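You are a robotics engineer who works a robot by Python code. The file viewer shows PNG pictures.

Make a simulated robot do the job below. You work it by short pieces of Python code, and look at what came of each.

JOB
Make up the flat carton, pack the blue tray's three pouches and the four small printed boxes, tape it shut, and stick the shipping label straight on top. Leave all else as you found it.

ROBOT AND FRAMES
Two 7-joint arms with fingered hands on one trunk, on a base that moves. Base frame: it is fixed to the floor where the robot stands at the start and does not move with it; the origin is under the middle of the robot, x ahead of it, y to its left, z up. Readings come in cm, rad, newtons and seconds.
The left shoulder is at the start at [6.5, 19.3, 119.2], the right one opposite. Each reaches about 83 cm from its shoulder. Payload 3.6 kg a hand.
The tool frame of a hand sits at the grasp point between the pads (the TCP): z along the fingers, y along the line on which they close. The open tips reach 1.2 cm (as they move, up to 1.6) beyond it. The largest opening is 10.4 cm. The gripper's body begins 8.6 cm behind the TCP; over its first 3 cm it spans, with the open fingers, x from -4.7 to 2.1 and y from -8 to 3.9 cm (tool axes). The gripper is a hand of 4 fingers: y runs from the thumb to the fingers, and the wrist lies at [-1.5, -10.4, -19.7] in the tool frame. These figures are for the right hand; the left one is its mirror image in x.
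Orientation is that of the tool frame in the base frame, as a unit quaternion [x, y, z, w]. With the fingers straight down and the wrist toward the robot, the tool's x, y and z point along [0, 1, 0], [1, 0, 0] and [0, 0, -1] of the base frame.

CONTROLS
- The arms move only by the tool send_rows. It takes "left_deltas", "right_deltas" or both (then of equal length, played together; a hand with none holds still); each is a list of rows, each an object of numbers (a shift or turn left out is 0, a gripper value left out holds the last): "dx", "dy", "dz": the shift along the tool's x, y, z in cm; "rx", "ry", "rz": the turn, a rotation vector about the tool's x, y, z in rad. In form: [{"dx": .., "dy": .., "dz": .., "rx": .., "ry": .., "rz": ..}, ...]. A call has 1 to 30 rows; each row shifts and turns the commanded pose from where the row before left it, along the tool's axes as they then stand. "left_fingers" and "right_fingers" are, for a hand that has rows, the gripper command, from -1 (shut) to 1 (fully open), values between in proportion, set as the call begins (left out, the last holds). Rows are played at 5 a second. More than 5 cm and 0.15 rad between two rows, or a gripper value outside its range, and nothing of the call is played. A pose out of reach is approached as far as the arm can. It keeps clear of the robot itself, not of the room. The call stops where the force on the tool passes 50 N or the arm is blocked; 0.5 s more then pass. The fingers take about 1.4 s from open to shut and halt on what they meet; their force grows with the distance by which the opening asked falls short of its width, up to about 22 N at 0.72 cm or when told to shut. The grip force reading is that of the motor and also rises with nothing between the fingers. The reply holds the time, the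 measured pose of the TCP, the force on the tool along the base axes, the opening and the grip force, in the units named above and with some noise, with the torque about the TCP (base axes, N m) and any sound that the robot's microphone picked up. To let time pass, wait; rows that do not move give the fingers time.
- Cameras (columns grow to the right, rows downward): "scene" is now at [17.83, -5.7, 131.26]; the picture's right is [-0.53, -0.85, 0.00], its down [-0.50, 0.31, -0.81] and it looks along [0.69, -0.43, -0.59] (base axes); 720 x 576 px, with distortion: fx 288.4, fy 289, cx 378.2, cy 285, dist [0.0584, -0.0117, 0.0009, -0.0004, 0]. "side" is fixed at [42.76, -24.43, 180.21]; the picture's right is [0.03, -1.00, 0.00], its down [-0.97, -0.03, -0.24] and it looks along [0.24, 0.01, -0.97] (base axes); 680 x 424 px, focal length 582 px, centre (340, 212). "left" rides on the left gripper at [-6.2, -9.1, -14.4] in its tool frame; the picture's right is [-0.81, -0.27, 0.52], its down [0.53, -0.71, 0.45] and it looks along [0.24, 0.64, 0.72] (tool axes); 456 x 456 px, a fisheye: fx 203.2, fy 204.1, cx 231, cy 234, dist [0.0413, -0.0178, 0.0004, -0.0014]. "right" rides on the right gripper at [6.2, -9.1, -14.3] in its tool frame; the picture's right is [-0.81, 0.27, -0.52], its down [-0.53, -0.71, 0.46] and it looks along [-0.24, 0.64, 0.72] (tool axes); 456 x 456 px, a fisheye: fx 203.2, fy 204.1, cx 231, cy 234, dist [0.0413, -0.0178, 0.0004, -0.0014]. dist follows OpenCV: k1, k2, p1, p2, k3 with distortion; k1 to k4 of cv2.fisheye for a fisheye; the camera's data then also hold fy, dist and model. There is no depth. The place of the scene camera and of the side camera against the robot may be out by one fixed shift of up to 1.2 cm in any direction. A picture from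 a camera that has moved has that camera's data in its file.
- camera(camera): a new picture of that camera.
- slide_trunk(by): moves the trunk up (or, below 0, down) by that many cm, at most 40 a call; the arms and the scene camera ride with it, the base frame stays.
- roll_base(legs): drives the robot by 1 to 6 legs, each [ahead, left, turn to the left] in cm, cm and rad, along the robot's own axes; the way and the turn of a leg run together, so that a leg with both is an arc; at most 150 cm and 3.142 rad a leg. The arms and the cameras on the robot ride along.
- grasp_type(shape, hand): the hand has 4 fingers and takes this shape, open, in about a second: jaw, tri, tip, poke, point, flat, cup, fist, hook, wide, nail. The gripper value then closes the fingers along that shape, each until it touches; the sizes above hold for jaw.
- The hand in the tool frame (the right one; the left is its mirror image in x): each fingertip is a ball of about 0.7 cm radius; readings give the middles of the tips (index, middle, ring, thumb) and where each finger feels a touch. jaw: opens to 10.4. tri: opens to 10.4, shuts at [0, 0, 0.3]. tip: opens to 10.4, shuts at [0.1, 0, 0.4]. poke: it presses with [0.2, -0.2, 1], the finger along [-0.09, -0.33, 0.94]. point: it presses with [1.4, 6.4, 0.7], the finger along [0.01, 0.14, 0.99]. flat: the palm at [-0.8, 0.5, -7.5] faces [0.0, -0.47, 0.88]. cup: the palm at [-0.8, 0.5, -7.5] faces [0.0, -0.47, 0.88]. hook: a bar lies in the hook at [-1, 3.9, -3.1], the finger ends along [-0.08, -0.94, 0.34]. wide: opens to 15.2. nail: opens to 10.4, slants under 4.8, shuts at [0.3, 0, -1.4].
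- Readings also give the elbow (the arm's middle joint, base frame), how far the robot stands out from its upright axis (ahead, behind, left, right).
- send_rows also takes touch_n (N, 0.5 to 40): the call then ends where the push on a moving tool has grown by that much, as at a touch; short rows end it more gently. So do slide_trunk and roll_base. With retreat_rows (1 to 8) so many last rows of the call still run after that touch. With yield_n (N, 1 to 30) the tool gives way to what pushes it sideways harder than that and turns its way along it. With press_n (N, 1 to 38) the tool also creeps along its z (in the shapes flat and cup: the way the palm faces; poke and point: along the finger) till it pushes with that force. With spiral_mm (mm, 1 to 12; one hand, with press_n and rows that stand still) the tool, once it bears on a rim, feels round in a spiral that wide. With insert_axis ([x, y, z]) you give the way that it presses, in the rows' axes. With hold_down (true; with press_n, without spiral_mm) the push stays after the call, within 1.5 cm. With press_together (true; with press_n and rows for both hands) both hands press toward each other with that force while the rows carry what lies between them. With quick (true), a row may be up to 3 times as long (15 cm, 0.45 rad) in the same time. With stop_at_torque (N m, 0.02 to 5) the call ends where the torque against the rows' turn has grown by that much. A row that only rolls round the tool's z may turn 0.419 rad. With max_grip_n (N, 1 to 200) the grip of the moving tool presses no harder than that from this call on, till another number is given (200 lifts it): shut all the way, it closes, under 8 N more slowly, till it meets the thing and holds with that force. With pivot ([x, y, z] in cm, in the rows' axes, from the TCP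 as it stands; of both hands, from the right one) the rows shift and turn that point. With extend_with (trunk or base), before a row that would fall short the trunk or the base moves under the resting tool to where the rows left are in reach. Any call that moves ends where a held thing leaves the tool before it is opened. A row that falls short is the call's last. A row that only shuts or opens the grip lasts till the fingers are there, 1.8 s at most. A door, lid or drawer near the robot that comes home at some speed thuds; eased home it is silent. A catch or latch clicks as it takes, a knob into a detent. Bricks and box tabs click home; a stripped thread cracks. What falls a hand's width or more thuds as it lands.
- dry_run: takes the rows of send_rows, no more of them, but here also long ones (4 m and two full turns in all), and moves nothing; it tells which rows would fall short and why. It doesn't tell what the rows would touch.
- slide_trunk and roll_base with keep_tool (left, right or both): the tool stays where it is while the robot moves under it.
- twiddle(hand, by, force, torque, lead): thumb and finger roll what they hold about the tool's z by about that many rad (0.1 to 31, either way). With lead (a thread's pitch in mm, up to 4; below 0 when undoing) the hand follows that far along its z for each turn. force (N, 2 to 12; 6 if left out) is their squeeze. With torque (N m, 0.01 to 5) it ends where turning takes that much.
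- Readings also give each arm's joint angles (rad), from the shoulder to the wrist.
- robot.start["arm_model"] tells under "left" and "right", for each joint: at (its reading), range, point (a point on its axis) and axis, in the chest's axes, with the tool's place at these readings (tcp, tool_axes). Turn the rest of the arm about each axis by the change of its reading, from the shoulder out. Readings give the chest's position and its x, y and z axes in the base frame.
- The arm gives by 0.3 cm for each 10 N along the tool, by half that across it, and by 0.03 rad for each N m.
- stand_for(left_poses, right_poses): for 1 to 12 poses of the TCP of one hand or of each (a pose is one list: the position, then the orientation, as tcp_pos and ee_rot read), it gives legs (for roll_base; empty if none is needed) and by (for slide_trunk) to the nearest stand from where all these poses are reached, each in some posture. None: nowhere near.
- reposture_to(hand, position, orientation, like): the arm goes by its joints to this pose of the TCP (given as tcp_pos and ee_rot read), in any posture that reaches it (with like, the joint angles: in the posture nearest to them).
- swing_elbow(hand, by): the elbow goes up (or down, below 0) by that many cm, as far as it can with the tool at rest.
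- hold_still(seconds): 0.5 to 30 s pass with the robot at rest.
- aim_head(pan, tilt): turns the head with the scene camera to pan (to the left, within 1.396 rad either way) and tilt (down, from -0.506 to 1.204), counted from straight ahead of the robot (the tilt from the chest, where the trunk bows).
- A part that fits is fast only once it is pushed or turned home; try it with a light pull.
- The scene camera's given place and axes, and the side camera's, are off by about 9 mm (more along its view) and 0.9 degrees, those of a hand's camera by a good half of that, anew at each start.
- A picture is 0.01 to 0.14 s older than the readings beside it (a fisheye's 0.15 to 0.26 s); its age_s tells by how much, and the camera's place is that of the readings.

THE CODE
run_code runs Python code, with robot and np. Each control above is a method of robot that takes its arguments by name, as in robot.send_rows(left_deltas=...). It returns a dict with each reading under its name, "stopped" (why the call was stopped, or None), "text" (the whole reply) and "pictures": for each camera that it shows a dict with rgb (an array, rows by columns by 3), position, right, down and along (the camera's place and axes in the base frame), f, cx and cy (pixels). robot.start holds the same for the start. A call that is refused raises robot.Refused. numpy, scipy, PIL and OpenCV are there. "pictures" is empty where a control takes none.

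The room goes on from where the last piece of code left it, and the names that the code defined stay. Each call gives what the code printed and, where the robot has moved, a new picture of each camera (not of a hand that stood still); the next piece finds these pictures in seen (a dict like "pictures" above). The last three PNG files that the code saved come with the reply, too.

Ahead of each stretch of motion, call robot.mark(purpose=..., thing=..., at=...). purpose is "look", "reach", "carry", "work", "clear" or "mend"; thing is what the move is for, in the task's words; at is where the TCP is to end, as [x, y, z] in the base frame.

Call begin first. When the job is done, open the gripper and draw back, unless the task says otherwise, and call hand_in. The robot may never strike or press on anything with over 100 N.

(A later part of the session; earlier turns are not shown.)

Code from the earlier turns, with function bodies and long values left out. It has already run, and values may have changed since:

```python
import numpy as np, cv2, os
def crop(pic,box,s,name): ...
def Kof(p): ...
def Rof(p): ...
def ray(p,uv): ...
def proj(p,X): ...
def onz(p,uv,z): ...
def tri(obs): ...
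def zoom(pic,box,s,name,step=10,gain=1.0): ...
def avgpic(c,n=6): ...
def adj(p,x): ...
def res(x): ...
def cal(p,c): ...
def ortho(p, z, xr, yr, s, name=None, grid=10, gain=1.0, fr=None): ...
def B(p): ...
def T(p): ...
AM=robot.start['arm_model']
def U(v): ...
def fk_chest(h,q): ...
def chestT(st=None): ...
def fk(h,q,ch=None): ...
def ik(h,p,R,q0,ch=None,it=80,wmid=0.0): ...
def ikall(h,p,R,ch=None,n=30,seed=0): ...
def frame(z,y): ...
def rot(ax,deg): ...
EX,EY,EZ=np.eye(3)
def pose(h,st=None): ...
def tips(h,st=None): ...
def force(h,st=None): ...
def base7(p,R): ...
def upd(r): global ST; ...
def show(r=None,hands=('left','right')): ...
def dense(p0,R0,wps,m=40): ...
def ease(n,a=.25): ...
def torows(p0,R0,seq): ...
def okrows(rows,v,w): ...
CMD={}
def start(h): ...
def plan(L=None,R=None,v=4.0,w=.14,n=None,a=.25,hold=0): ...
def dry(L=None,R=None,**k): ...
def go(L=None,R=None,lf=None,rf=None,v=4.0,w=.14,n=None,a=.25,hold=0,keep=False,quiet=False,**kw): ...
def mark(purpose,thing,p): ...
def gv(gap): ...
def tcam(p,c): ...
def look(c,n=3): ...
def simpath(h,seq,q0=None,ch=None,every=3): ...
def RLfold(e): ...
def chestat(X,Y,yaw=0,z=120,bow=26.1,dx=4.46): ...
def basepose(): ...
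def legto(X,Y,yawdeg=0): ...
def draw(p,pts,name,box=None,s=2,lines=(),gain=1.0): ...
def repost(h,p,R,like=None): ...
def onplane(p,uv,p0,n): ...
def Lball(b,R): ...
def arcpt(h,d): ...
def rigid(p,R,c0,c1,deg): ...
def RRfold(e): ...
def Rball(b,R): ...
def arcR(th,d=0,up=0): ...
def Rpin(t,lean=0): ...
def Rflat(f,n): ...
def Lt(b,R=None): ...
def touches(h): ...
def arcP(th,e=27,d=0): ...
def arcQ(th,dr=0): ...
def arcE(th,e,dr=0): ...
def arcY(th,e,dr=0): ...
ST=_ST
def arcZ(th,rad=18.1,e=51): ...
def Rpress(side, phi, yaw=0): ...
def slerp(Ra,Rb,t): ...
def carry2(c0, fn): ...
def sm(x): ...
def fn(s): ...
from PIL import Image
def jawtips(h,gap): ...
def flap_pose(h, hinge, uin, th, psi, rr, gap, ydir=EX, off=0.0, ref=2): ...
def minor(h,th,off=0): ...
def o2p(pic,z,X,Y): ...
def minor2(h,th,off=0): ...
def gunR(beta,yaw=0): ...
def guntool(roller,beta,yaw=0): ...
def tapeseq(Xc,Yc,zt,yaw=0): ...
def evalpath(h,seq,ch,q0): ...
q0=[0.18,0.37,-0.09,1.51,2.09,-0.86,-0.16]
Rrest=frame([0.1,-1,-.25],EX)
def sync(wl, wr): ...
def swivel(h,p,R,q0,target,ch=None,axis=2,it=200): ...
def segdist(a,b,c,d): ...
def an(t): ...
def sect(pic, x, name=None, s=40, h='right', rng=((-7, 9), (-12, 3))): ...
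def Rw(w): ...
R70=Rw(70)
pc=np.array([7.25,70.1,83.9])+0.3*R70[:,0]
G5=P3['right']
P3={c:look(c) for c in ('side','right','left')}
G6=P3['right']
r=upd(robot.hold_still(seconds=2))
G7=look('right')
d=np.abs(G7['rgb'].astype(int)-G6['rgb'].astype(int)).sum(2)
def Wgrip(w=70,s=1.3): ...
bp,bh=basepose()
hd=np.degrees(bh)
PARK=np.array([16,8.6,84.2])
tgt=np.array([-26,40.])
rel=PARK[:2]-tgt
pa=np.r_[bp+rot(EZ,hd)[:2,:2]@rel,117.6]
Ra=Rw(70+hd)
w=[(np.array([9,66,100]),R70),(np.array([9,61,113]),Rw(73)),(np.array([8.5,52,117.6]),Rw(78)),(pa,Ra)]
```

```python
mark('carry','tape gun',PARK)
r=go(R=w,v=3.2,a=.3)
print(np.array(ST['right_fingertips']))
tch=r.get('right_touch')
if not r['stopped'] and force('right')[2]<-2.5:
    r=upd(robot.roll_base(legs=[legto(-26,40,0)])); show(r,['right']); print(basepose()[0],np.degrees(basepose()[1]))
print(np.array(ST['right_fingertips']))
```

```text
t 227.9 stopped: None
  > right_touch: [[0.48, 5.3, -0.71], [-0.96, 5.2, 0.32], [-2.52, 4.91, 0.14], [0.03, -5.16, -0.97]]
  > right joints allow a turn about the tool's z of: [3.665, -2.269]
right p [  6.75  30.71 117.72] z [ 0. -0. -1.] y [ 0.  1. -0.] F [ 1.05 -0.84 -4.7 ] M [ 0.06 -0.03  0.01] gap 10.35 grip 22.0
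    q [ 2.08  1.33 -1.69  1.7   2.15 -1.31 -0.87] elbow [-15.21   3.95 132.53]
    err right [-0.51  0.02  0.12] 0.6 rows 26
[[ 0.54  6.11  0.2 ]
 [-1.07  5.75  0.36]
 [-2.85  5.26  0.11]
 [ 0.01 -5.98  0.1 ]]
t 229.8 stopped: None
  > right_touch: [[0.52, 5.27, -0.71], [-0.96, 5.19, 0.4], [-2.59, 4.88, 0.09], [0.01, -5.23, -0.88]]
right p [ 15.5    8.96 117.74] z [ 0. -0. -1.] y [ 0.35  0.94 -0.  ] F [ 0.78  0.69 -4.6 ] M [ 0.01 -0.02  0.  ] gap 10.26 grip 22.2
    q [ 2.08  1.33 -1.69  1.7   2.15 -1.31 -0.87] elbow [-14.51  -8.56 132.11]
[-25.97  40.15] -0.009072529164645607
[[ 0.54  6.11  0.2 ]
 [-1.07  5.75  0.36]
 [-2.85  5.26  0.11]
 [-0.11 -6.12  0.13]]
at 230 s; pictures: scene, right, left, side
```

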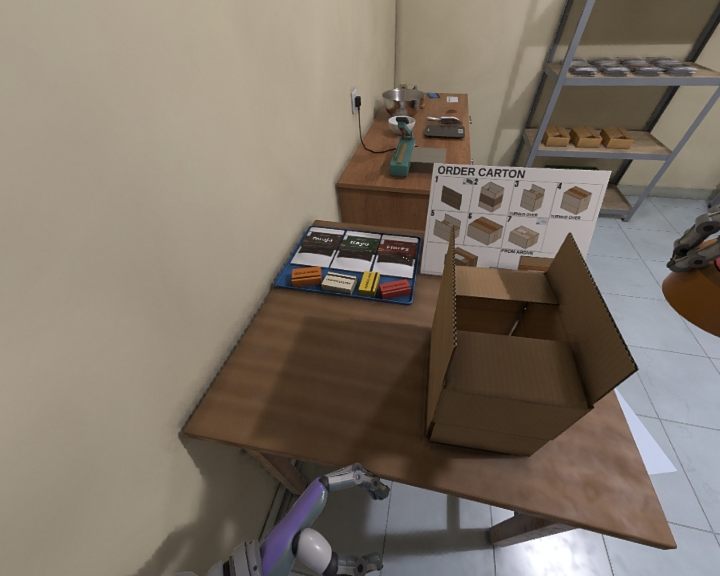

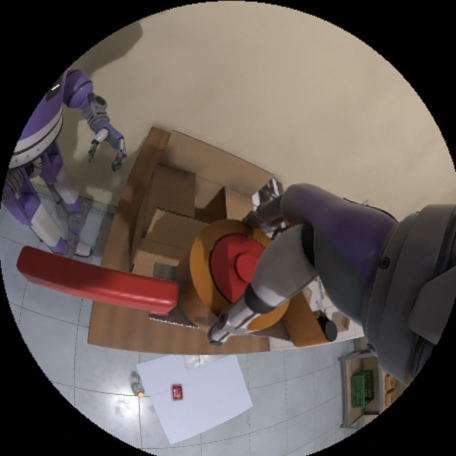

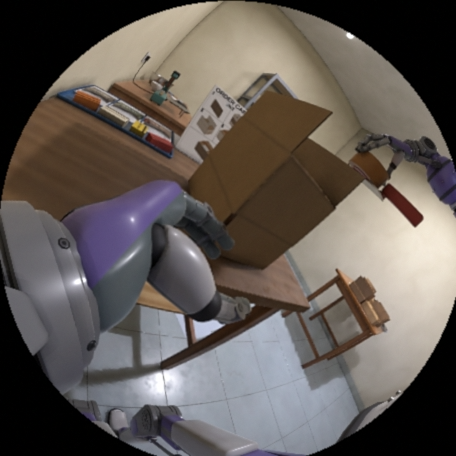

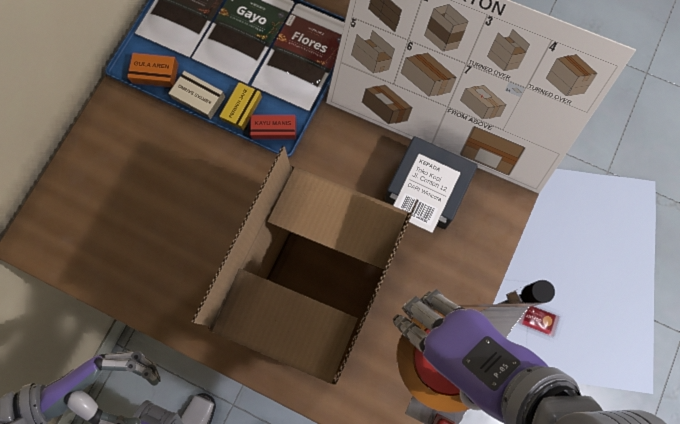

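```python
G8=look('right')
Image.fromarray(np.hstack([g['rgb'][200:370,140:350] for g in (G5,G7,G8)])).resize((1890,510),Image.LANCZOS).save('a.png')
P3={c:look(c) for c in ('side','scene')}
PTRAY=dict(P3)
CY=1.3; CC=np.array([19.15,28.05,0]); RC=rot(EZ,CY); cx,cy=RC[:,0],RC[:,1]; ZH=101.65
def cpt(x,y,z): return CC+RC@np.array([x,y,0])+[0,0,z]
def majL(th,off=0,x0=-4.1,rr=5.6,gap=6):
    psi=np.interp(th,[0,20,90],[8,18,62]); t=np.radians(th); p=np.radians(psi); uin=-cy
    e=np.sin(t)*uin+np.cos(t)*EZ; n=-np.cos(t)*uin+np.sin(t)*EZ
    R=frame(np.cos(p)*uin-np.sin(p)*EZ,cx); b=jawtips('left',gap)@R.T
    return cpt(x0,9.12,ZH)-cx*(b[2]@cx)+e*(rr-b[2]@e)+n*(0.15+0.65+off-(b@n).min()),R
wl=[(np.array([-4,50,98]),frame([.05,-1,-.2],EX)),(np.array([6,43.5,106.5]),frame([.02,-1,-.15],EX)),majL(0,1.6)]
wr=[(np.array([15.8,8.7,106]),R70),(np.array([16,8.6,92]),R70),(np.array([16,8.6,86.0]),R70)]
fl,fr_=sync(wl,wr)
if dry(L=fl,R=fr_,v=3.5):
    r=go(L=fl,R=fr_,v=3.5,keep=True)
    r=go(R=[(np.array([16,8.6,83.9]),R70)],v=.4,a=0,touch_n=4.5)
print(np.array(ST['right_fingertips']))
```

```text
13 rows: every row is in reach
t 232.0 stopped: stopped in row 9 (left hand): the arm was blocked; the commanded pose is now the measured one
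  > right_touch: [[0.54, 5.41, -0.62], [-1.16, 5.3, 0.49], [-2.61, 4.85, 0.05], [0.06, -5.24, -0.9]]
  > left joints allow a turn about the tool's z of: [3.316, 0.0]
  > right joints allow a turn about the tool's z of: [3.491, -2.269]
  > the left forearm leant on something, up to 36 N
  > stops so far: 1
  > stopped in row 9 (left hand): the arm was blocked; the commanded pose is now the measured one
left p [  0.6   47.34 102.27] z [ 0.04 -0.98 -0.17] y [1.   0.04 0.  ] F [-0.02 -0.67 -1.4 ] M [0.   0.   0.02] gap 5.03 grip 0.0
    q [-0.46  0.62 -0.04  2.31  1.77 -0.46  0.11] elbow [-37.13  77.46 108.  ]
right p [15.89  8.69 98.63] z [-0. -0. -1.] y [ 0.34  0.94 -0.  ] F [ 0.67 -0.02 -3.8 ] M [ 0.04 -0.06  0.02] gap 10.4 grip 21.7
    q [ 1.69  1.29 -1.82  1.63  2.15 -0.89 -1.18] elbow [-12.69  -8.59 127.71]
    err left [-10.38   7.53  -7.71] 2.1 rows 13
    err right [-0.11  0.09 12.63] 0.2 rows 13
t 241.3 stopped: stopped in row 19 (right hand): the force on the tool changed by as much as was asked; the commanded pose now lies on the row's line, as far along as the tool got
  > right_touch: [[0.48, 5.31, -0.74], [-1.09, 5.28, 0.55], [-2.51, 4.88, 0.21], [0.01, -5.27, -0.96]]
  > right joints allow a turn about the tool's z of: [0.524, -2.094]
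  > the left forearm leant on something, up to 10 N
  > stops so far: 1
  > stopped in row 19 (right hand): the force on the tool changed by as much as was asked; the commanded pose now lies on the row's line, as far along as the tool got
right p [15.94  8.72 84.69] z [-0.    0.01 -1.  ] y [0.34 0.94 0.01] F [-0.06 -0.58 -3.2 ] M [ 0.05 -0.03  0.  ] gap 9.98 grip 22.3
    q [ 1.33  1.08 -1.8   1.33  2.36 -0.7  -1.55] elbow [ -9.03  -5.2  121.8 ]
    err right [-0.06  0.12  0.79] 0.5 rows 37
[[ 0.54  6.02  0.25]
 [-1.13  5.73  0.44]
 [-2.79  5.43  0.22]
 [-0.09 -5.94  0.05]]
at 241 s; pictures: scene, right, left, side, a.png
```

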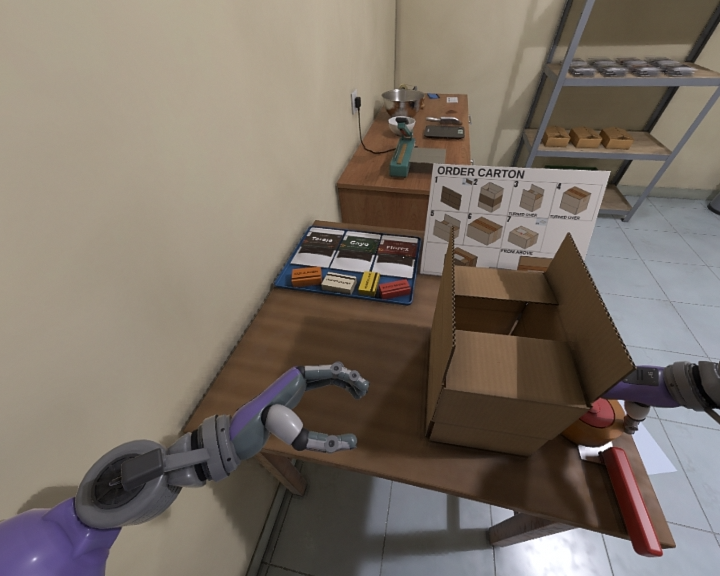

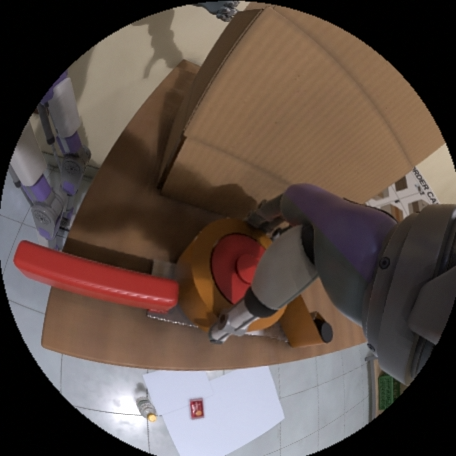

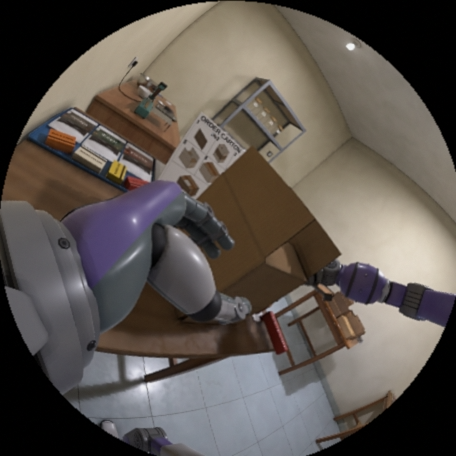

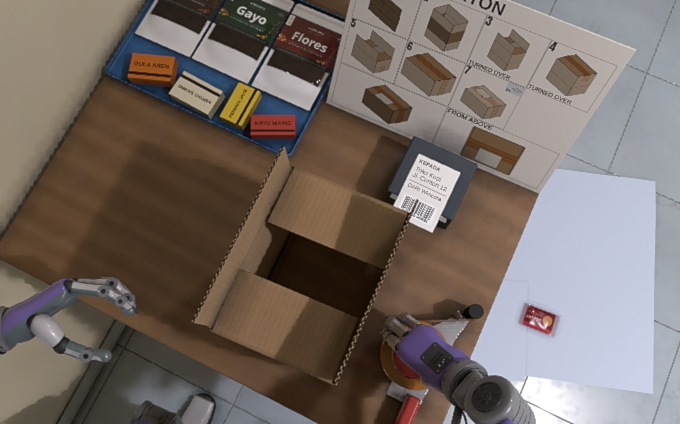

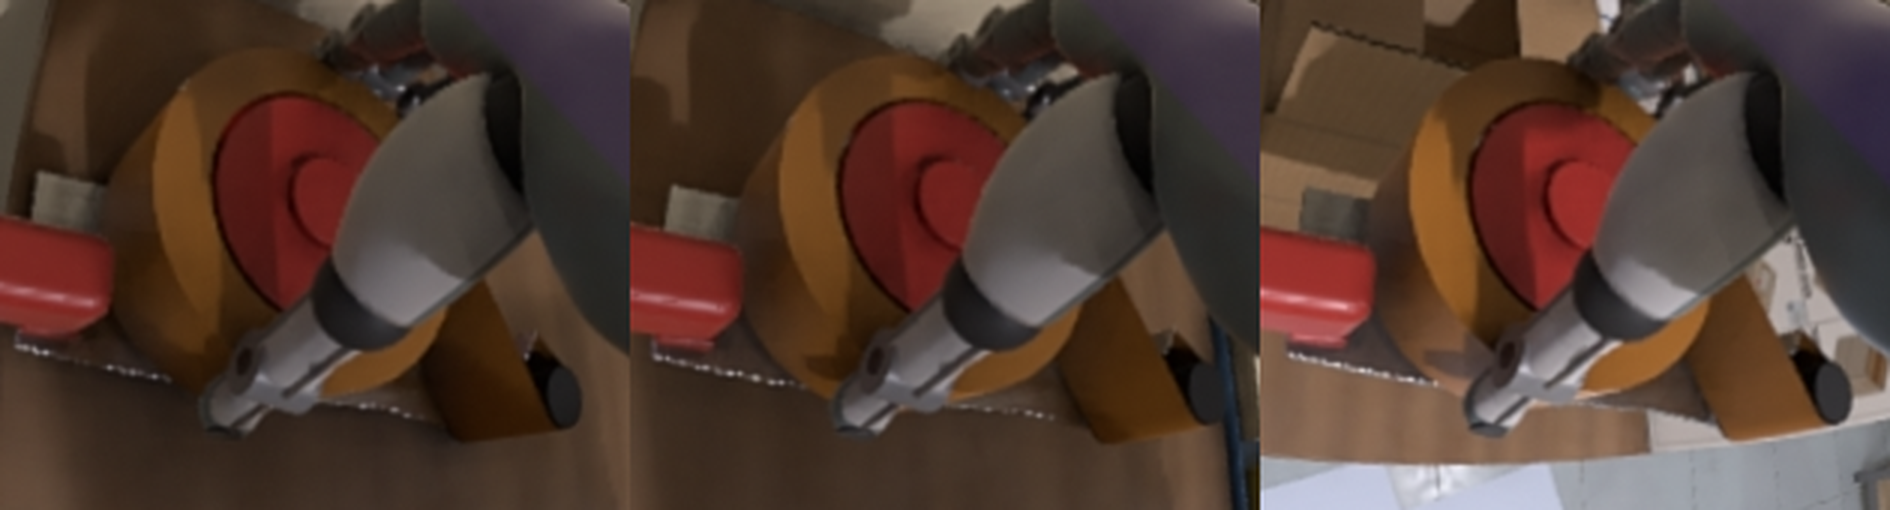

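```python
mark('mend','left elbow off the wall',pose('left')[0])
r=upd(robot.swing_elbow(hand='left',by=-6)); CMD.clear(); show(r,['left'])
```

```text
t 242.8 stopped: None
  > right_touch: [[0.57, 5.31, -0.72], [-1.09, 5.32, 0.49], [-2.6, 4.86, 0.16], [0.06, -5.21, -0.91]]
  > the left forearm leant on something, up to 10 N
  > stops so far: 1
left p [  0.55  47.54 102.26] z [ 0.04 -0.98 -0.17] y [1.   0.04 0.  ] F [-0.27  0.1  -0.7 ] M [-0.01 -0.02 -0.01] gap 5.03 grip 0.0
    q [-0.38  0.02  0.27  2.31  1.49 -1.11  0.17] elbow [-38.76  60.8  102.06]
at 243 s; pictures: scene, side
```

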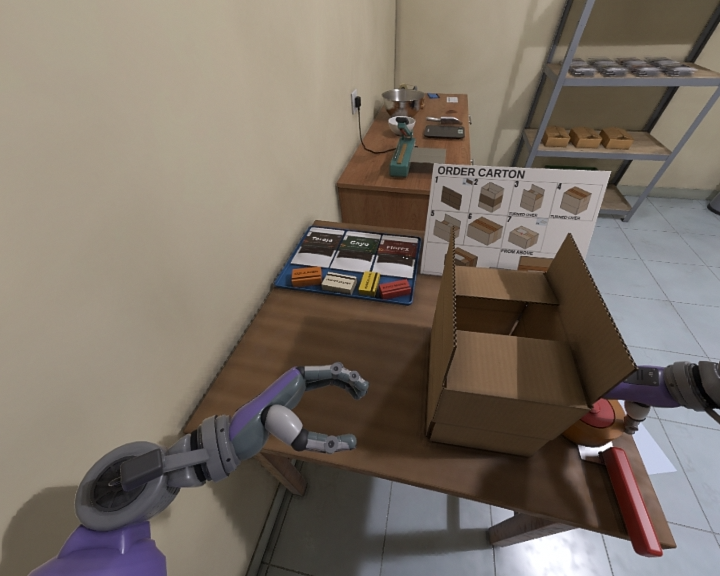

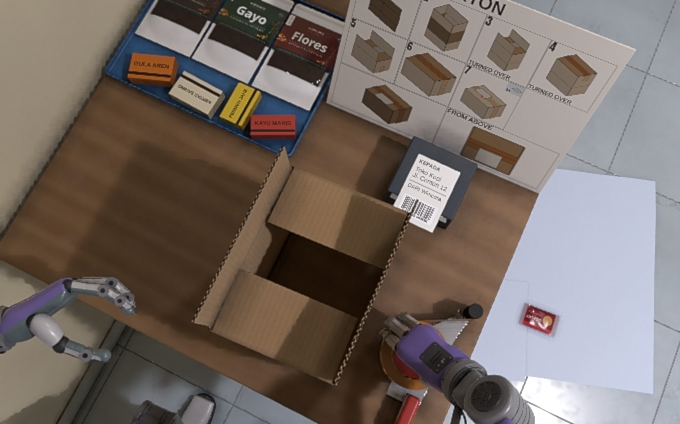

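```python
def predict(h,seq,q0=None,ch=None,drift=0.0):
    q=np.array(q0 if q0 is not None else ST[h+'_joint angles'],float); rg=np.array(AM[h]['range']); out=[]
    for p,R in seq:
        if drift:
            pp_,RR,pts,ax=fk(h,q,ch); J=np.r_[np.cross(ax,pp_-pts).T/30,ax.T]; nv=np.linalg.svd(J)[2][-1]
            g=-((q-rg.mean(1))/((rg[:,1]-rg[:,0])/2))**3; q=q+drift*nv*(nv@g)
        q,ep,er,pts=ik(h,p,R,q,ch,it=25); out.append((q.copy(),pts[1],pts[3],pts[5],ep+30*er))
    return out
oldseq=[f for f in [dense(np.array([-8,43.1,90.1]),Rrest,wl)[1](s) for s in np.linspace(0,1,14)[1:]]]
for d in (0,.1,.3):
    o=predict('left',oldseq,[-0.65,0.21,-0.08,2.05,1.89,-0.64,-0.6],drift=d)
    print(d,[(int(round(s[0][0])),int(round(x[2][1]))) for s,x in zip(oldseq,o)],o[6][0])
BOXES={}   # name -> (lo,hi) obstacles for the arm's links
def boxdist(p,lo,hi): return np.linalg.norm(np.maximum(0,np.maximum(lo-p,p-hi)))
def armcheck(L=None,R=None,quiet=False,**k):
    rows,seq=plan(L,R,**k); ok=True
    for h in seq:
        best={}
        for d in (0,.3):
            for i,(q,sh,el,wr,err) in enumerate(predict(h,seq[h],drift=d)):
                u=U(el-wr); balls=[('elbow',el,6),('wrist',wr,5),('forearm',wr+u*11,7.2),('forearm2',wr+u*20,4.5),('upper',(sh+el)/2,5)]
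                for nm,c,rad in balls:
                    obs={'wall':82.9-c[1],'table':boxdist(c,np.array([-.5,0,70]),np.array([72,82,80.05]))}
                    for b,(lo,hi) in BOXES.items(): obs[b]=boxdist(c,np.array(lo,float),np.array(hi,float))
                    for b,v in obs.items():
                        if v-rad<best.get(b,(99,))[0]: best[b]=(round(float(v-rad),1),nm,i)
        bad={b:v for b,v in best.items() if v[0]<(4 if b=='wall' else 1.0)}
        if bad: ok=False
        if bad or not quiet: print(h,'CLOSE' if bad else 'clear',{b:v for b,v in best.items() if v[0]<10},'end elbow',el.round(),'q',q)
    return ok
def safe(L=None,R=None,**k): return armcheck(L,R,**k) & dry(L,R,quiet=True,**k)
BOXES={'carton':([6.3,18.5,80],[32,37.5,110.7])}
wl=[(np.array([6,43.5,106.5]),frame([.02,-1,-.15],EX)),majL(0,1.6)]
print(safe(L=wl+[majL(t) for t in range(0,91,15)]))
```

```text
0 [(-7, 68), (-7, 70), (-6, 72), (-4, 73), (-3, 74), (-2, 76), (0, 77), (2, 79), (4, 80), (6, 79), (7, 77), (9, 75), (11, 73)] [-0.49  0.61 -0.01  2.3   1.83 -0.49  0.03]
0.1 [(-7, 68), (-7, 70), (-6, 71), (-4, 73), (-3, 74), (-2, 75), (0, 76), (2, 77), (4, 78), (6, 77), (7, 76), (9, 74), (11, 72)] [-0.49  0.56  0.02  2.3   1.79 -0.54  0.06]
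0.3 [(-7, 68), (-7, 70), (-6, 71), (-4, 72), (-3, 73), (-2, 73), (0, 74), (2, 75), (4, 75), (6, 75), (7, 74), (9, 72), (11, 71)] [-0.49  0.49  0.06  2.3   1.74 -0.62  0.09]
left clear {'carton': (6.5, 'forearm', 16)} end elbow [ -8.  61. 103.] q [ 0.68  0.11 -0.9   2.18  0.11 -1.66  1.24]
True
at 243 s; pictures: scene, side
```

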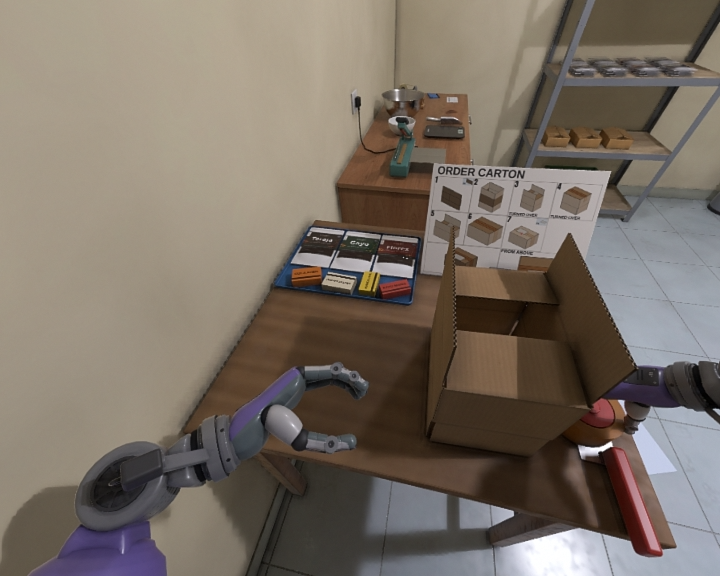

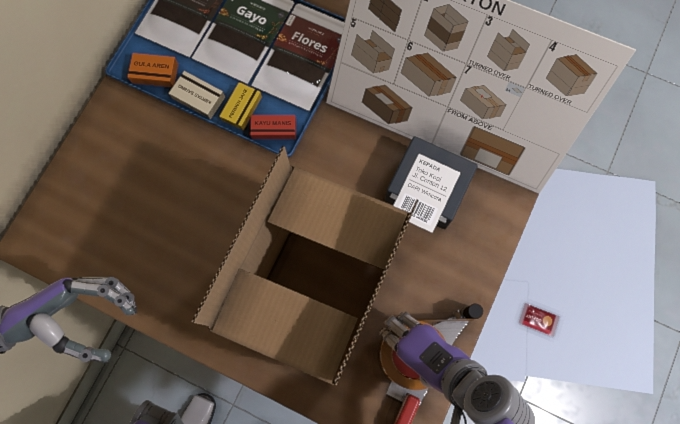

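```python
def gw(gap): return float(np.clip(gap/15.2*2-1,-1,1))
def majR(th,off=0,x0=-3.3,rr=5.6,gap=1.2):
    psi=np.interp(th,[0,15,90],[3,8,44]); t=np.radians(th); p=np.radians(psi); uin=cy
    e=np.sin(t)*uin+np.cos(t)*EZ; n=-np.cos(t)*uin+np.sin(t)*EZ
    R=frame(np.cos(p)*uin-np.sin(p)*EZ,np.sin(p)*uin+np.cos(p)*EZ); b=jawtips('right',gap)@R.T
    return cpt(x0,-9.12,ZH)-cx*(b[3]@cx)+e*(rr-b[3]@e)+n*(0.15+0.65+off-(b@n).min()),R
p_,R_=pose('right')
mark('carry','tape gun',[16,8.6,84.3])
r=go(R=[(p_-[0,0,.4],R_)],n=2,hold=2,keep=True)
assert not r['stopped']
mark('reach','carton bottom long flaps',cpt(-4,0,107))
r=go(R=[(p_-[0,0,.3],R_)],rf=gw(13.6),n=2,keep=True,quiet=True)
assert not r['stopped']
r=go(R=[(p_+[0,0,4],R_)],v=2,keep=True,quiet=True)
wl=[(np.array([4,45,105]),frame([.03,-1,-.16],EX)),(np.array([7,43,107]),frame([.02,-1,-.15],EX)),majL(0,1.6)]
wr=[(np.array([15.8,9.5,96]),rot(EX,22)@Rw(78)),(np.array([15.8,12,105]),rot(EX,65)@Rw(87)),majR(0,1.6)]
fl,fr_=sync(wl,wr)
print(safe(L=fl,R=fr_,v=3.5)); print(safe(R=wr+[majR(t) for t in range(0,91,15)]))
```

```text
t 243.7 stopped: None
  > left_mean force: [0.46, 0.17, 0.41]
  > right_mean force: [-1.46, -0.53, 4.17]
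  > right_touch: [[0.52, 5.3, -0.7], [-1.11, 5.29, 0.48], [-2.45, 4.94, 0.33], [0.0, -5.2, -0.9]]
  > right joints allow a turn about the tool's z of: [0.524, -2.094]
  > stops so far: 1
right p [16.08  8.88 84.55] z [ 0.    0.01 -1.  ] y [0.34 0.94 0.01] F [-0.82 -0.6   4.  ] M [ 0.08 -0.08  0.02] gap 9.98 grip 22.1
    q [ 1.32  1.08 -1.79  1.32  2.36 -0.7  -1.55] elbow [ -8.56  -5.22 121.48]
    err right [ 0.08 -0.15  0.21] 0.3 rows 4
left clear {'wall': (7.7, 'elbow', 9)} end elbow [-25.  69. 100.] q [ 0.08  0.32 -0.19  2.28  1.07 -0.78  0.85]
right clear {} end elbow [ -8.   5. 108.] q [ 0.73  0.53 -0.11  0.78  2.66 -1.96 -1.57]
True
right clear {'carton': (7.4, 'forearm', 20)} end elbow [-11.   4. 107.] q [ 0.61  0.58 -0.16  1.41  2.06 -1.57 -1.38]
True
at 248 s; pictures: scene, right, side
```

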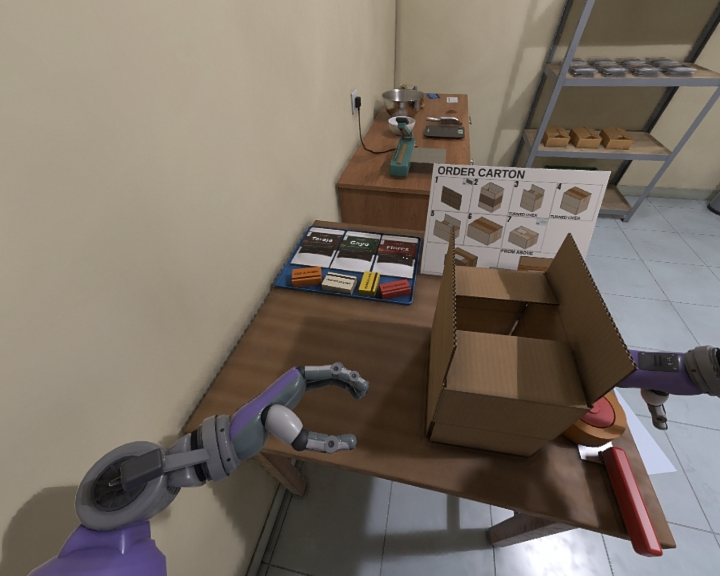

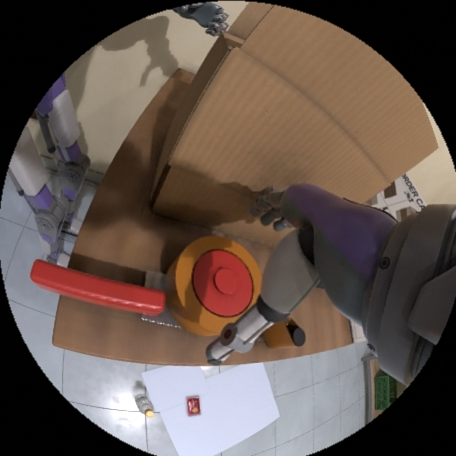

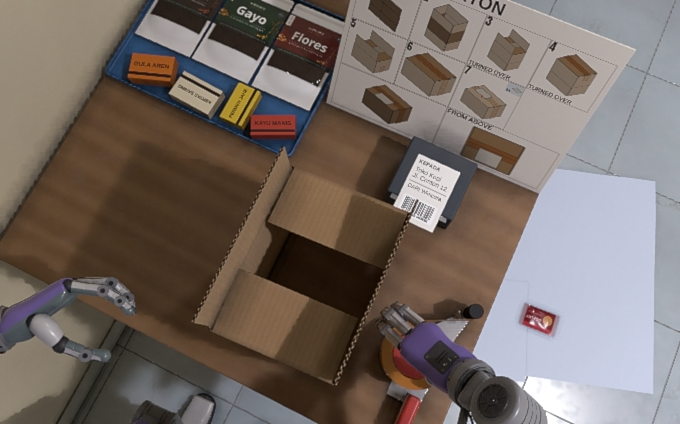

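```python
def majR(th,off=0,x0=-3.3,gap=.5):
    psi=np.interp(th,[0,20,90],[18,22,44]); rr=np.interp(th,[0,20,50],[4.6,4.9,5.6]); t=np.radians(th); p=np.radians(psi); uin=cy
    e=np.sin(t)*uin+np.cos(t)*EZ; n=-np.cos(t)*uin+np.sin(t)*EZ
    R=frame(np.cos(p)*uin-np.sin(p)*EZ,np.sin(p)*uin+np.cos(p)*EZ); b=jawtips('right',gap)@R.T
    return cpt(x0,-9.12,ZH)-cx*(b[3]@cx)+e*(rr-b[3]@e)+n*(0.15+0.65+off-(b@n).min()),R
wr=[(np.array([15.8,9.0,96]),rot(EX,15)@Rw(78)),(np.array([15.8,11.5,104]),rot(EX,52)@Rw(87)),majR(0,1.6)]
fl,fr_=sync(wl,wr)
if safe(L=fl,R=fr_,v=3.5):
    r=go(L=fl,R=fr_,v=3.5,lf=gv(6),rf=gw(.6))
print(np.array(ST['right_fingertips']),np.array(ST['left_fingertips']))
print(tips('left'),tips('right'))
P3={c:look(c) for c in ('side','scene')}
im1=ortho(P3['side'],110.65,(2,36),(10,48),22,None,grid=5,gain=1.4)
im2=ortho(P3['side'],85.65,(-6,32),(-4,22),22,None,grid=2,gain=1.4)[:im1.shape[0]]
Image.fromarray(np.hstack([im1,im2])).save('a.png')
```

```text
left clear {'wall': (8.5, 'elbow', 8)} end elbow [-25.  68. 100.] q [ 0.07  0.29 -0.17  2.28  1.07 -0.81  0.83]
right clear {} end elbow [ -9.   1. 111.] q [ 0.76  0.72 -0.39  0.9   2.69 -1.83 -1.67]
t 251.0 stopped: None
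  > left joints allow a turn about the tool's z of: [3.665, -2.094]
  > right joints allow a turn about the tool's z of: [4.363, -0.175]
  > stops so far: 1
left p [ 11.12  39.94 109.95] z [ 0.02 -0.99 -0.14] y [1.   0.02 0.  ] F [-0.09 -0.04 -0.3 ] M [ 0.    0.   -0.02] gap 5.88 grip 0.0
    q [ 0.07  0.22 -0.12  2.28  1.08 -0.88  0.77] elbow [-25.03  65.79  98.9 ]
right p [ 16.03  15.46 106.99] z [-0.02  0.95 -0.31] y [-0.01  0.31  0.95] F [-0.23 -0.22  1.  ] M [-0.    0.01 -0.01] gap 0.51 grip 0.0
    q [ 0.83  0.81 -0.66  0.89  2.88 -1.8  -1.78] elbow [ -8.84  -0.37 112.28]
    err left [ 0.14  0.13 -0.03] 0.4 rows 12
    err right [-0.09 -0.32 -0.35] 0.2 rows 12
[[ 0.63  0.91  0.36]
 [-1.07  0.94  0.34]
 [-2.71  1.09  0.05]
 [-0.05 -0.98  0.3 ]] [[-0.6   3.68  0.46]
 [ 1.1   3.7   0.36]
 [ 2.75  3.68  0.02]
 [-0.06 -3.79  0.35]]
[[ 14.81  39.47 110.49]
 [ 14.83  39.81 108.83]
 [ 14.81  40.38 107.24]
 [  7.34  39.51 109.94]] [[ 15.39  16.07 107.74]
 [ 17.09  16.1  107.78]
 [ 18.74  15.9  108.01]
 [ 16.08  15.44 105.97]]
at 251 s; pictures: scene, right, left, side, a.png
```

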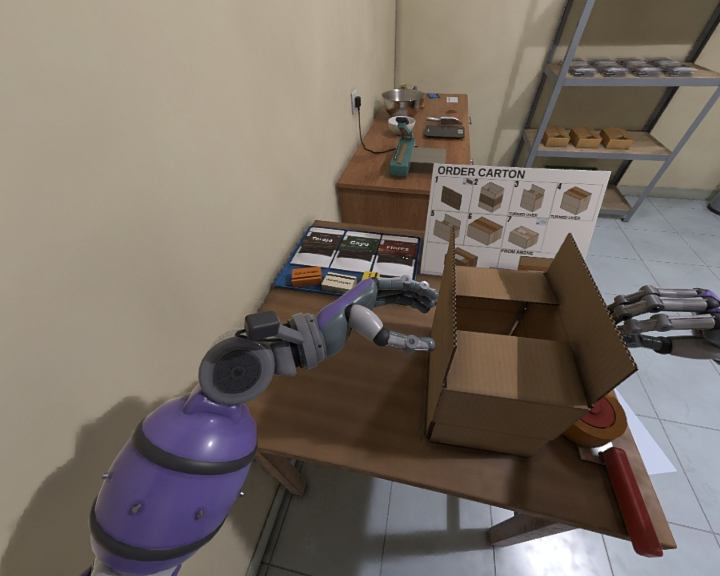

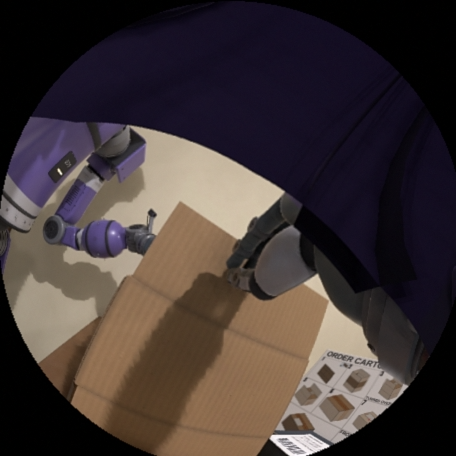

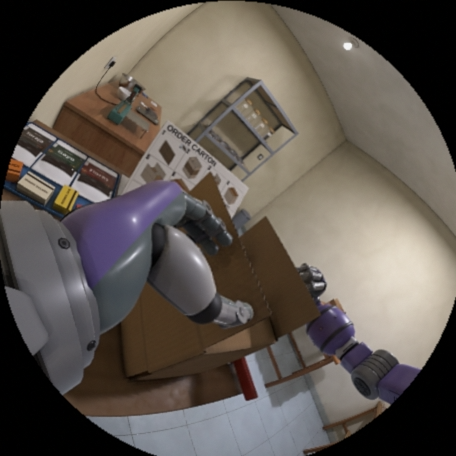

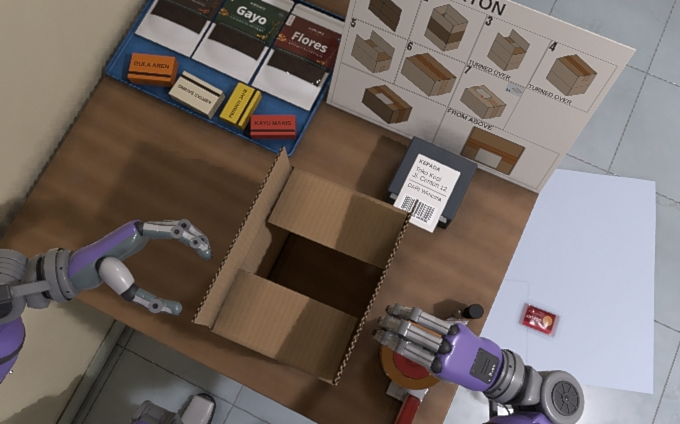

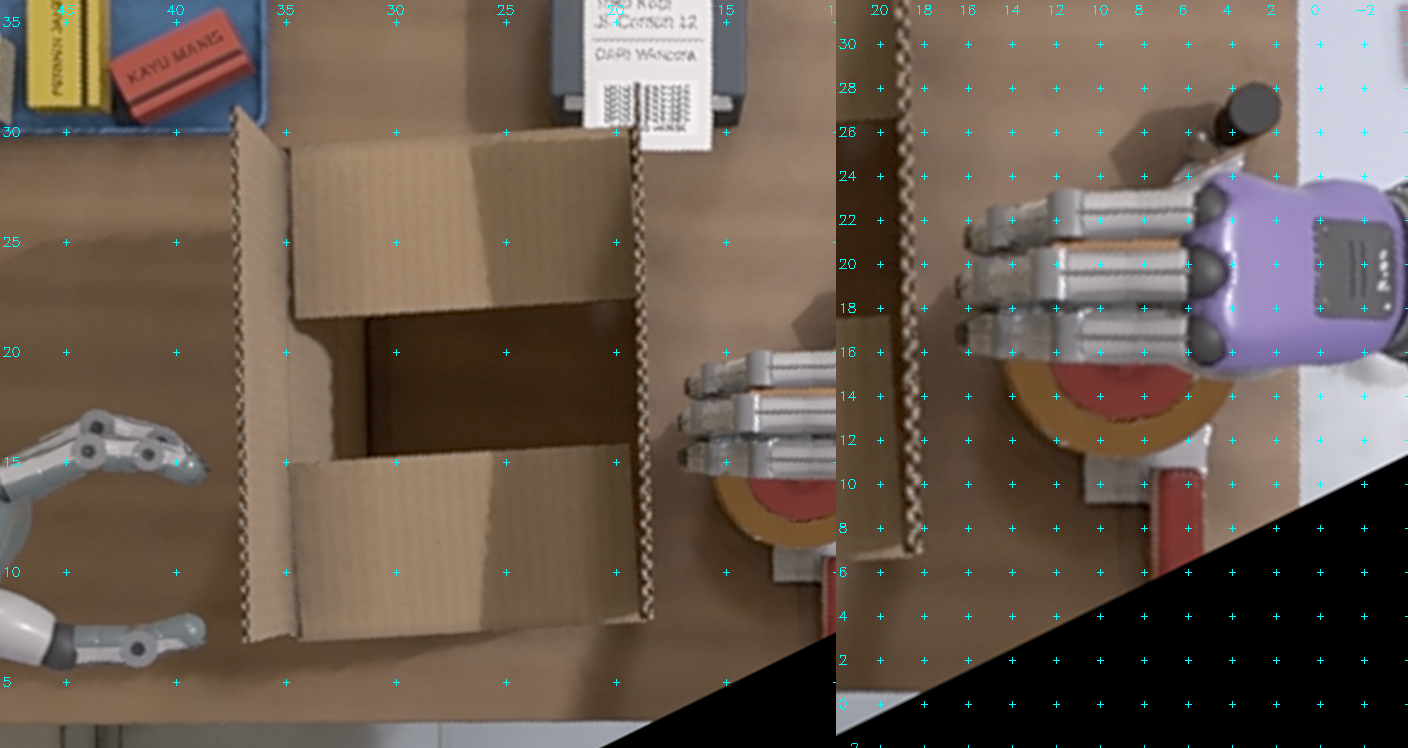

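```python
def majL(th,off=0,rr=5.5,gap=6):
    psi=np.interp(th,[0,20,90],[6,16,62]); yw=np.interp(th,[0,50,90],[-6,-6,0]); x0=np.interp(th,[0,30],[-4.0,-3.6])
    t=np.radians(th); p=np.radians(psi); uin=-cy
    e=np.sin(t)*uin+np.cos(t)*EZ; n=-np.cos(t)*uin+np.sin(t)*EZ
    R=rot(EZ,yw)@frame(np.cos(p)*uin-np.sin(p)*EZ,cx); b=jawtips('left',gap)@R.T
    return cpt(x0,9.12,ZH)-cx*(b[2]@cx)+e*(rr-b[2]@e)+n*(0.15+0.65+off-(b@n).min()),R
mR=lambda th,off=0: majR(th,off,x0=np.interp(th,[0,30],[-3.1,-3.5]))
ths=[0,10,20,30,40,50]
fl,fr_=sync([majL(t) for t in ths],[mR(t) for t in ths])
mark('work','carton bottom long flaps',cpt(-4,0,102.5))
if safe(L=fl,R=fr_,v=.8,a=0):
    r=go(L=fl,R=fr_,v=.8,a=0,keep=True,touch_n=10)
P3={c:look(c) for c in ('side','scene')}
im1=ortho(P3['side'],101.8,(2,36),(10,48),22,None,grid=5,gain=1.4)
im2=ortho(P3['scene'],101.8,(2,36),(10,48),22,None,grid=5,gain=1.4)
Image.fromarray(np.hstack([im1,im2])).save('a.png')
```

```text
left clear {'wall': (7.7, 'elbow', 9)} end elbow [-12.  69. 102.] q [ 0.52  0.35 -0.63  2.28  0.55 -1.17  1.22]
right clear {'carton': (8.8, 'forearm', 15)} end elbow [-11.   5. 106.] q [ 0.61  0.52 -0.02  1.31  2.18 -1.69 -1.39]
t 253.8 stopped: stopped in row 9 (left hand): the force on the tool changed by as much as was asked; the commanded pose now lies on the row's line, as far along as the tool got
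  > left_touch: [-, [1.53, 3.63, 1.18], -, -]
  > right_touch: [[1.05, 1.36, 1.27], -, -, -]
  > left joints allow a turn about the tool's z of: [3.665, -2.094]
  > right joints allow a turn about the tool's z of: [1.745, -0.524]
  > stops so far: 1
  > stopped in row 9 (left hand): the force on the tool changed by as much as was asked; the commanded pose now lies on the row's line, as far along as the tool got
left p [ 11.48  36.17 110.09] z [-0.06 -0.96 -0.29] y [ 1.   -0.06 -0.  ] F [-0.97  6.38  1.3 ] M [ 0.11 -0.06  0.18] gap 5.95 grip 0.1
    q [ 0.23  0.22 -0.26  2.27  0.9  -1.02  0.89] elbow [-20.53  65.62  99.03]
right p [ 16.17  19.32 107.93] z [-0.02  0.92 -0.38] y [-0.01  0.38  0.92] F [-0.12 -6.89  0.2 ] M [ 0.05 -0.01  0.07] gap 0.56 grip 0.1
    q [ 0.7   0.74 -0.38  1.11  2.64 -1.66 -1.63] elbow [-10.26   0.66 109.81]
    err left [-0.03  4.07  2.05] 19.0 rows 16
    err right [ 0.4  -3.6   1.02] 9.0 rows 16
at 254 s; pictures: scene, right, left, side, a.png
```

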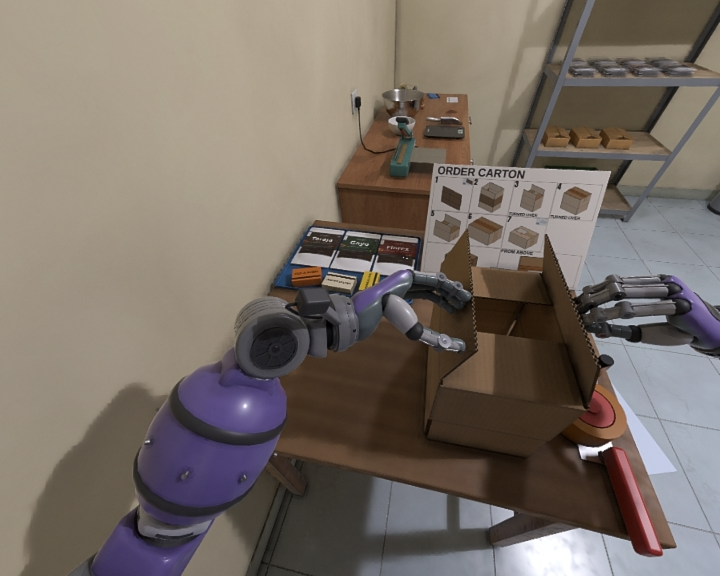

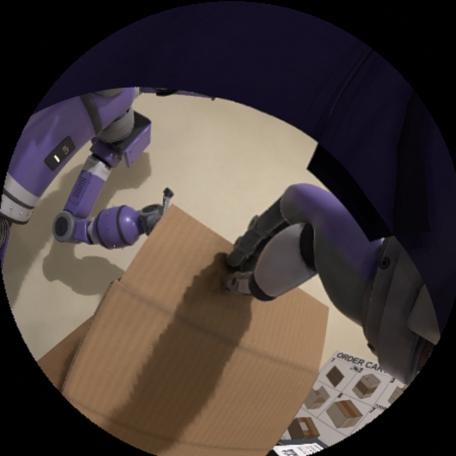

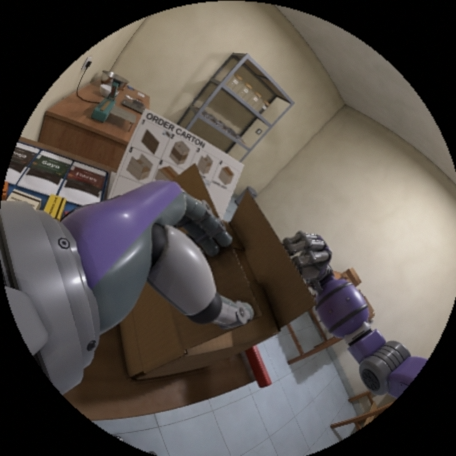

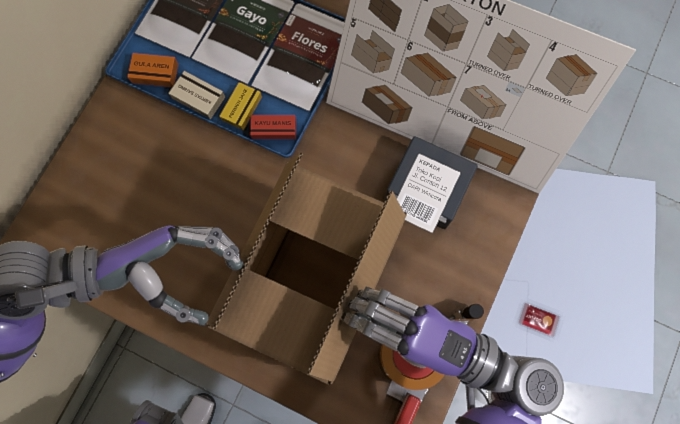

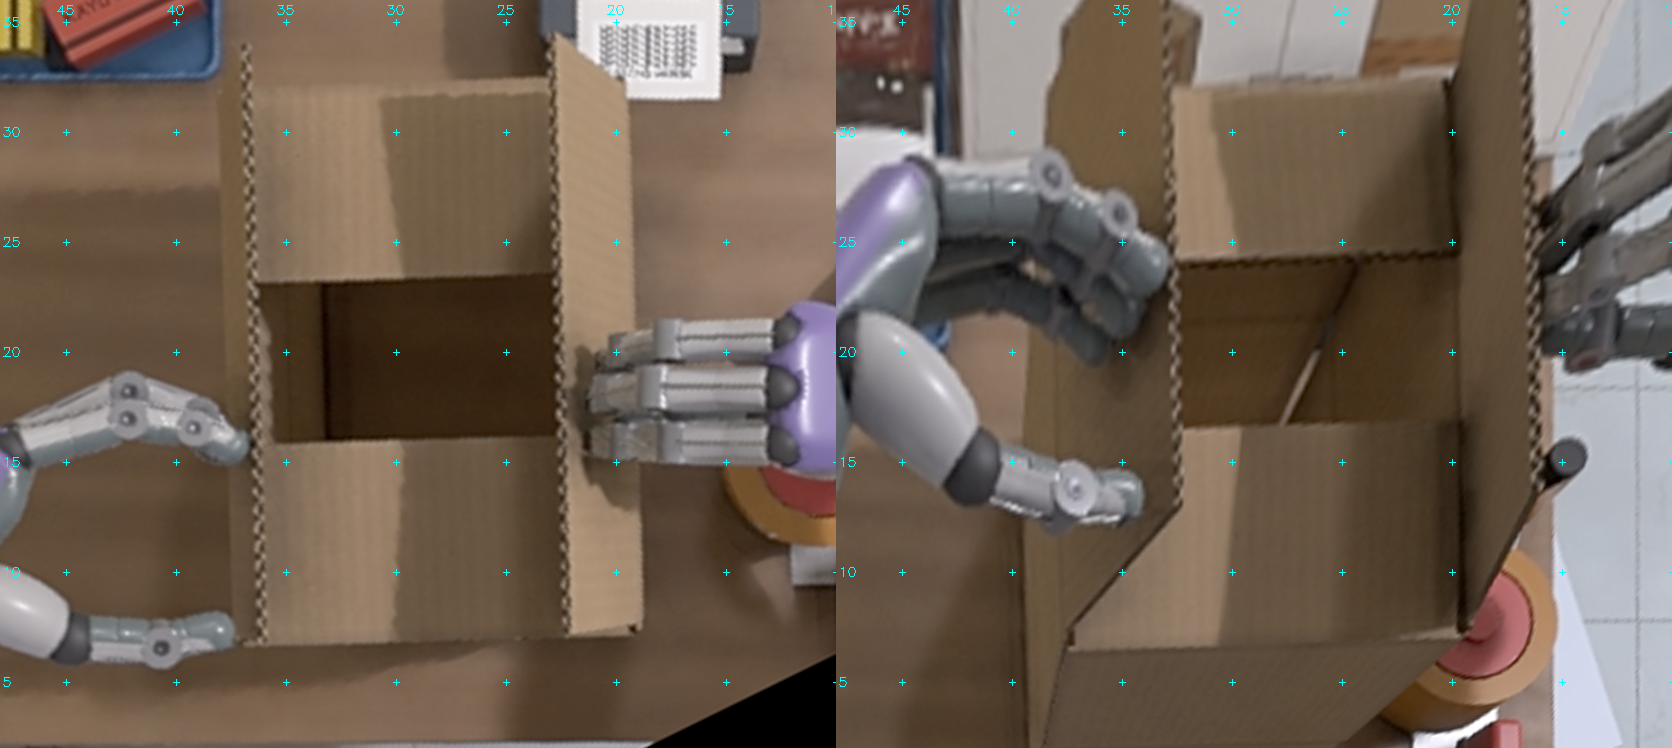

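```python
ths=[26,32,38]
fl,fr_=sync([majL(t) for t in ths],[mR(t) for t in ths])
r=go(L=fl,R=fr_,v=.17,a=0,keep=True,touch_n=9)
P3={c:look(c) for c in ('side','scene')}
im1=ortho(P3['side'],101.8,(2,36),(10,48),22,None,grid=5,gain=1.4)
im2=ortho(P3['scene'],101.8,(2,36),(10,48),22,None,grid=5,gain=1.4)
Image.fromarray(np.hstack([im1,im2])).save('a.png')
```

```text
t 255.8 stopped: stopped in row 7 (right hand): the force on the tool changed by as much as was asked; the commanded pose now lies on the row's line, as far along as the tool got
  > left_touch: [-, [1.19, 3.6, 1.17], -, -]
  > right_touch: [[0.97, 1.17, 1.18], -, -, -]
  > left joints allow a turn about the tool's z of: [3.665, -2.094]
  > right joints allow a turn about the tool's z of: [1.745, -0.524]
  > stops so far: 1
  > stopped in row 7 (right hand): the force on the tool changed by as much as was asked; the commanded pose now lies on the row's line, as far along as the tool got
left p [ 11.5   35.89 110.01] z [-0.06 -0.94 -0.33] y [ 1.   -0.07  0.01] F [-2.   4.8  2.3] M [ 0.07 -0.04  0.18] gap 5.95 grip 0.1
    q [ 0.25  0.22 -0.27  2.28  0.87 -1.05  0.9 ] elbow [-19.57  65.84  99.45]
right p [ 15.92  19.66 108.03] z [-0.02  0.92 -0.39] y [-0.01  0.39  0.92] F [ 0.5  -4.18  3.2 ] M [0.06 0.05 0.02] gap 0.57 grip 0.1
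    q [ 0.68  0.72 -0.31  1.14  2.58 -1.66 -1.59] elbow [-10.91   1.1  109.48]
    err left [-0.02  2.46  1.04] 8.5 rows 31
    err right [ 0.13 -2.06  0.63] 4.5 rows 31
at 256 s; pictures: scene, side, a.png
```

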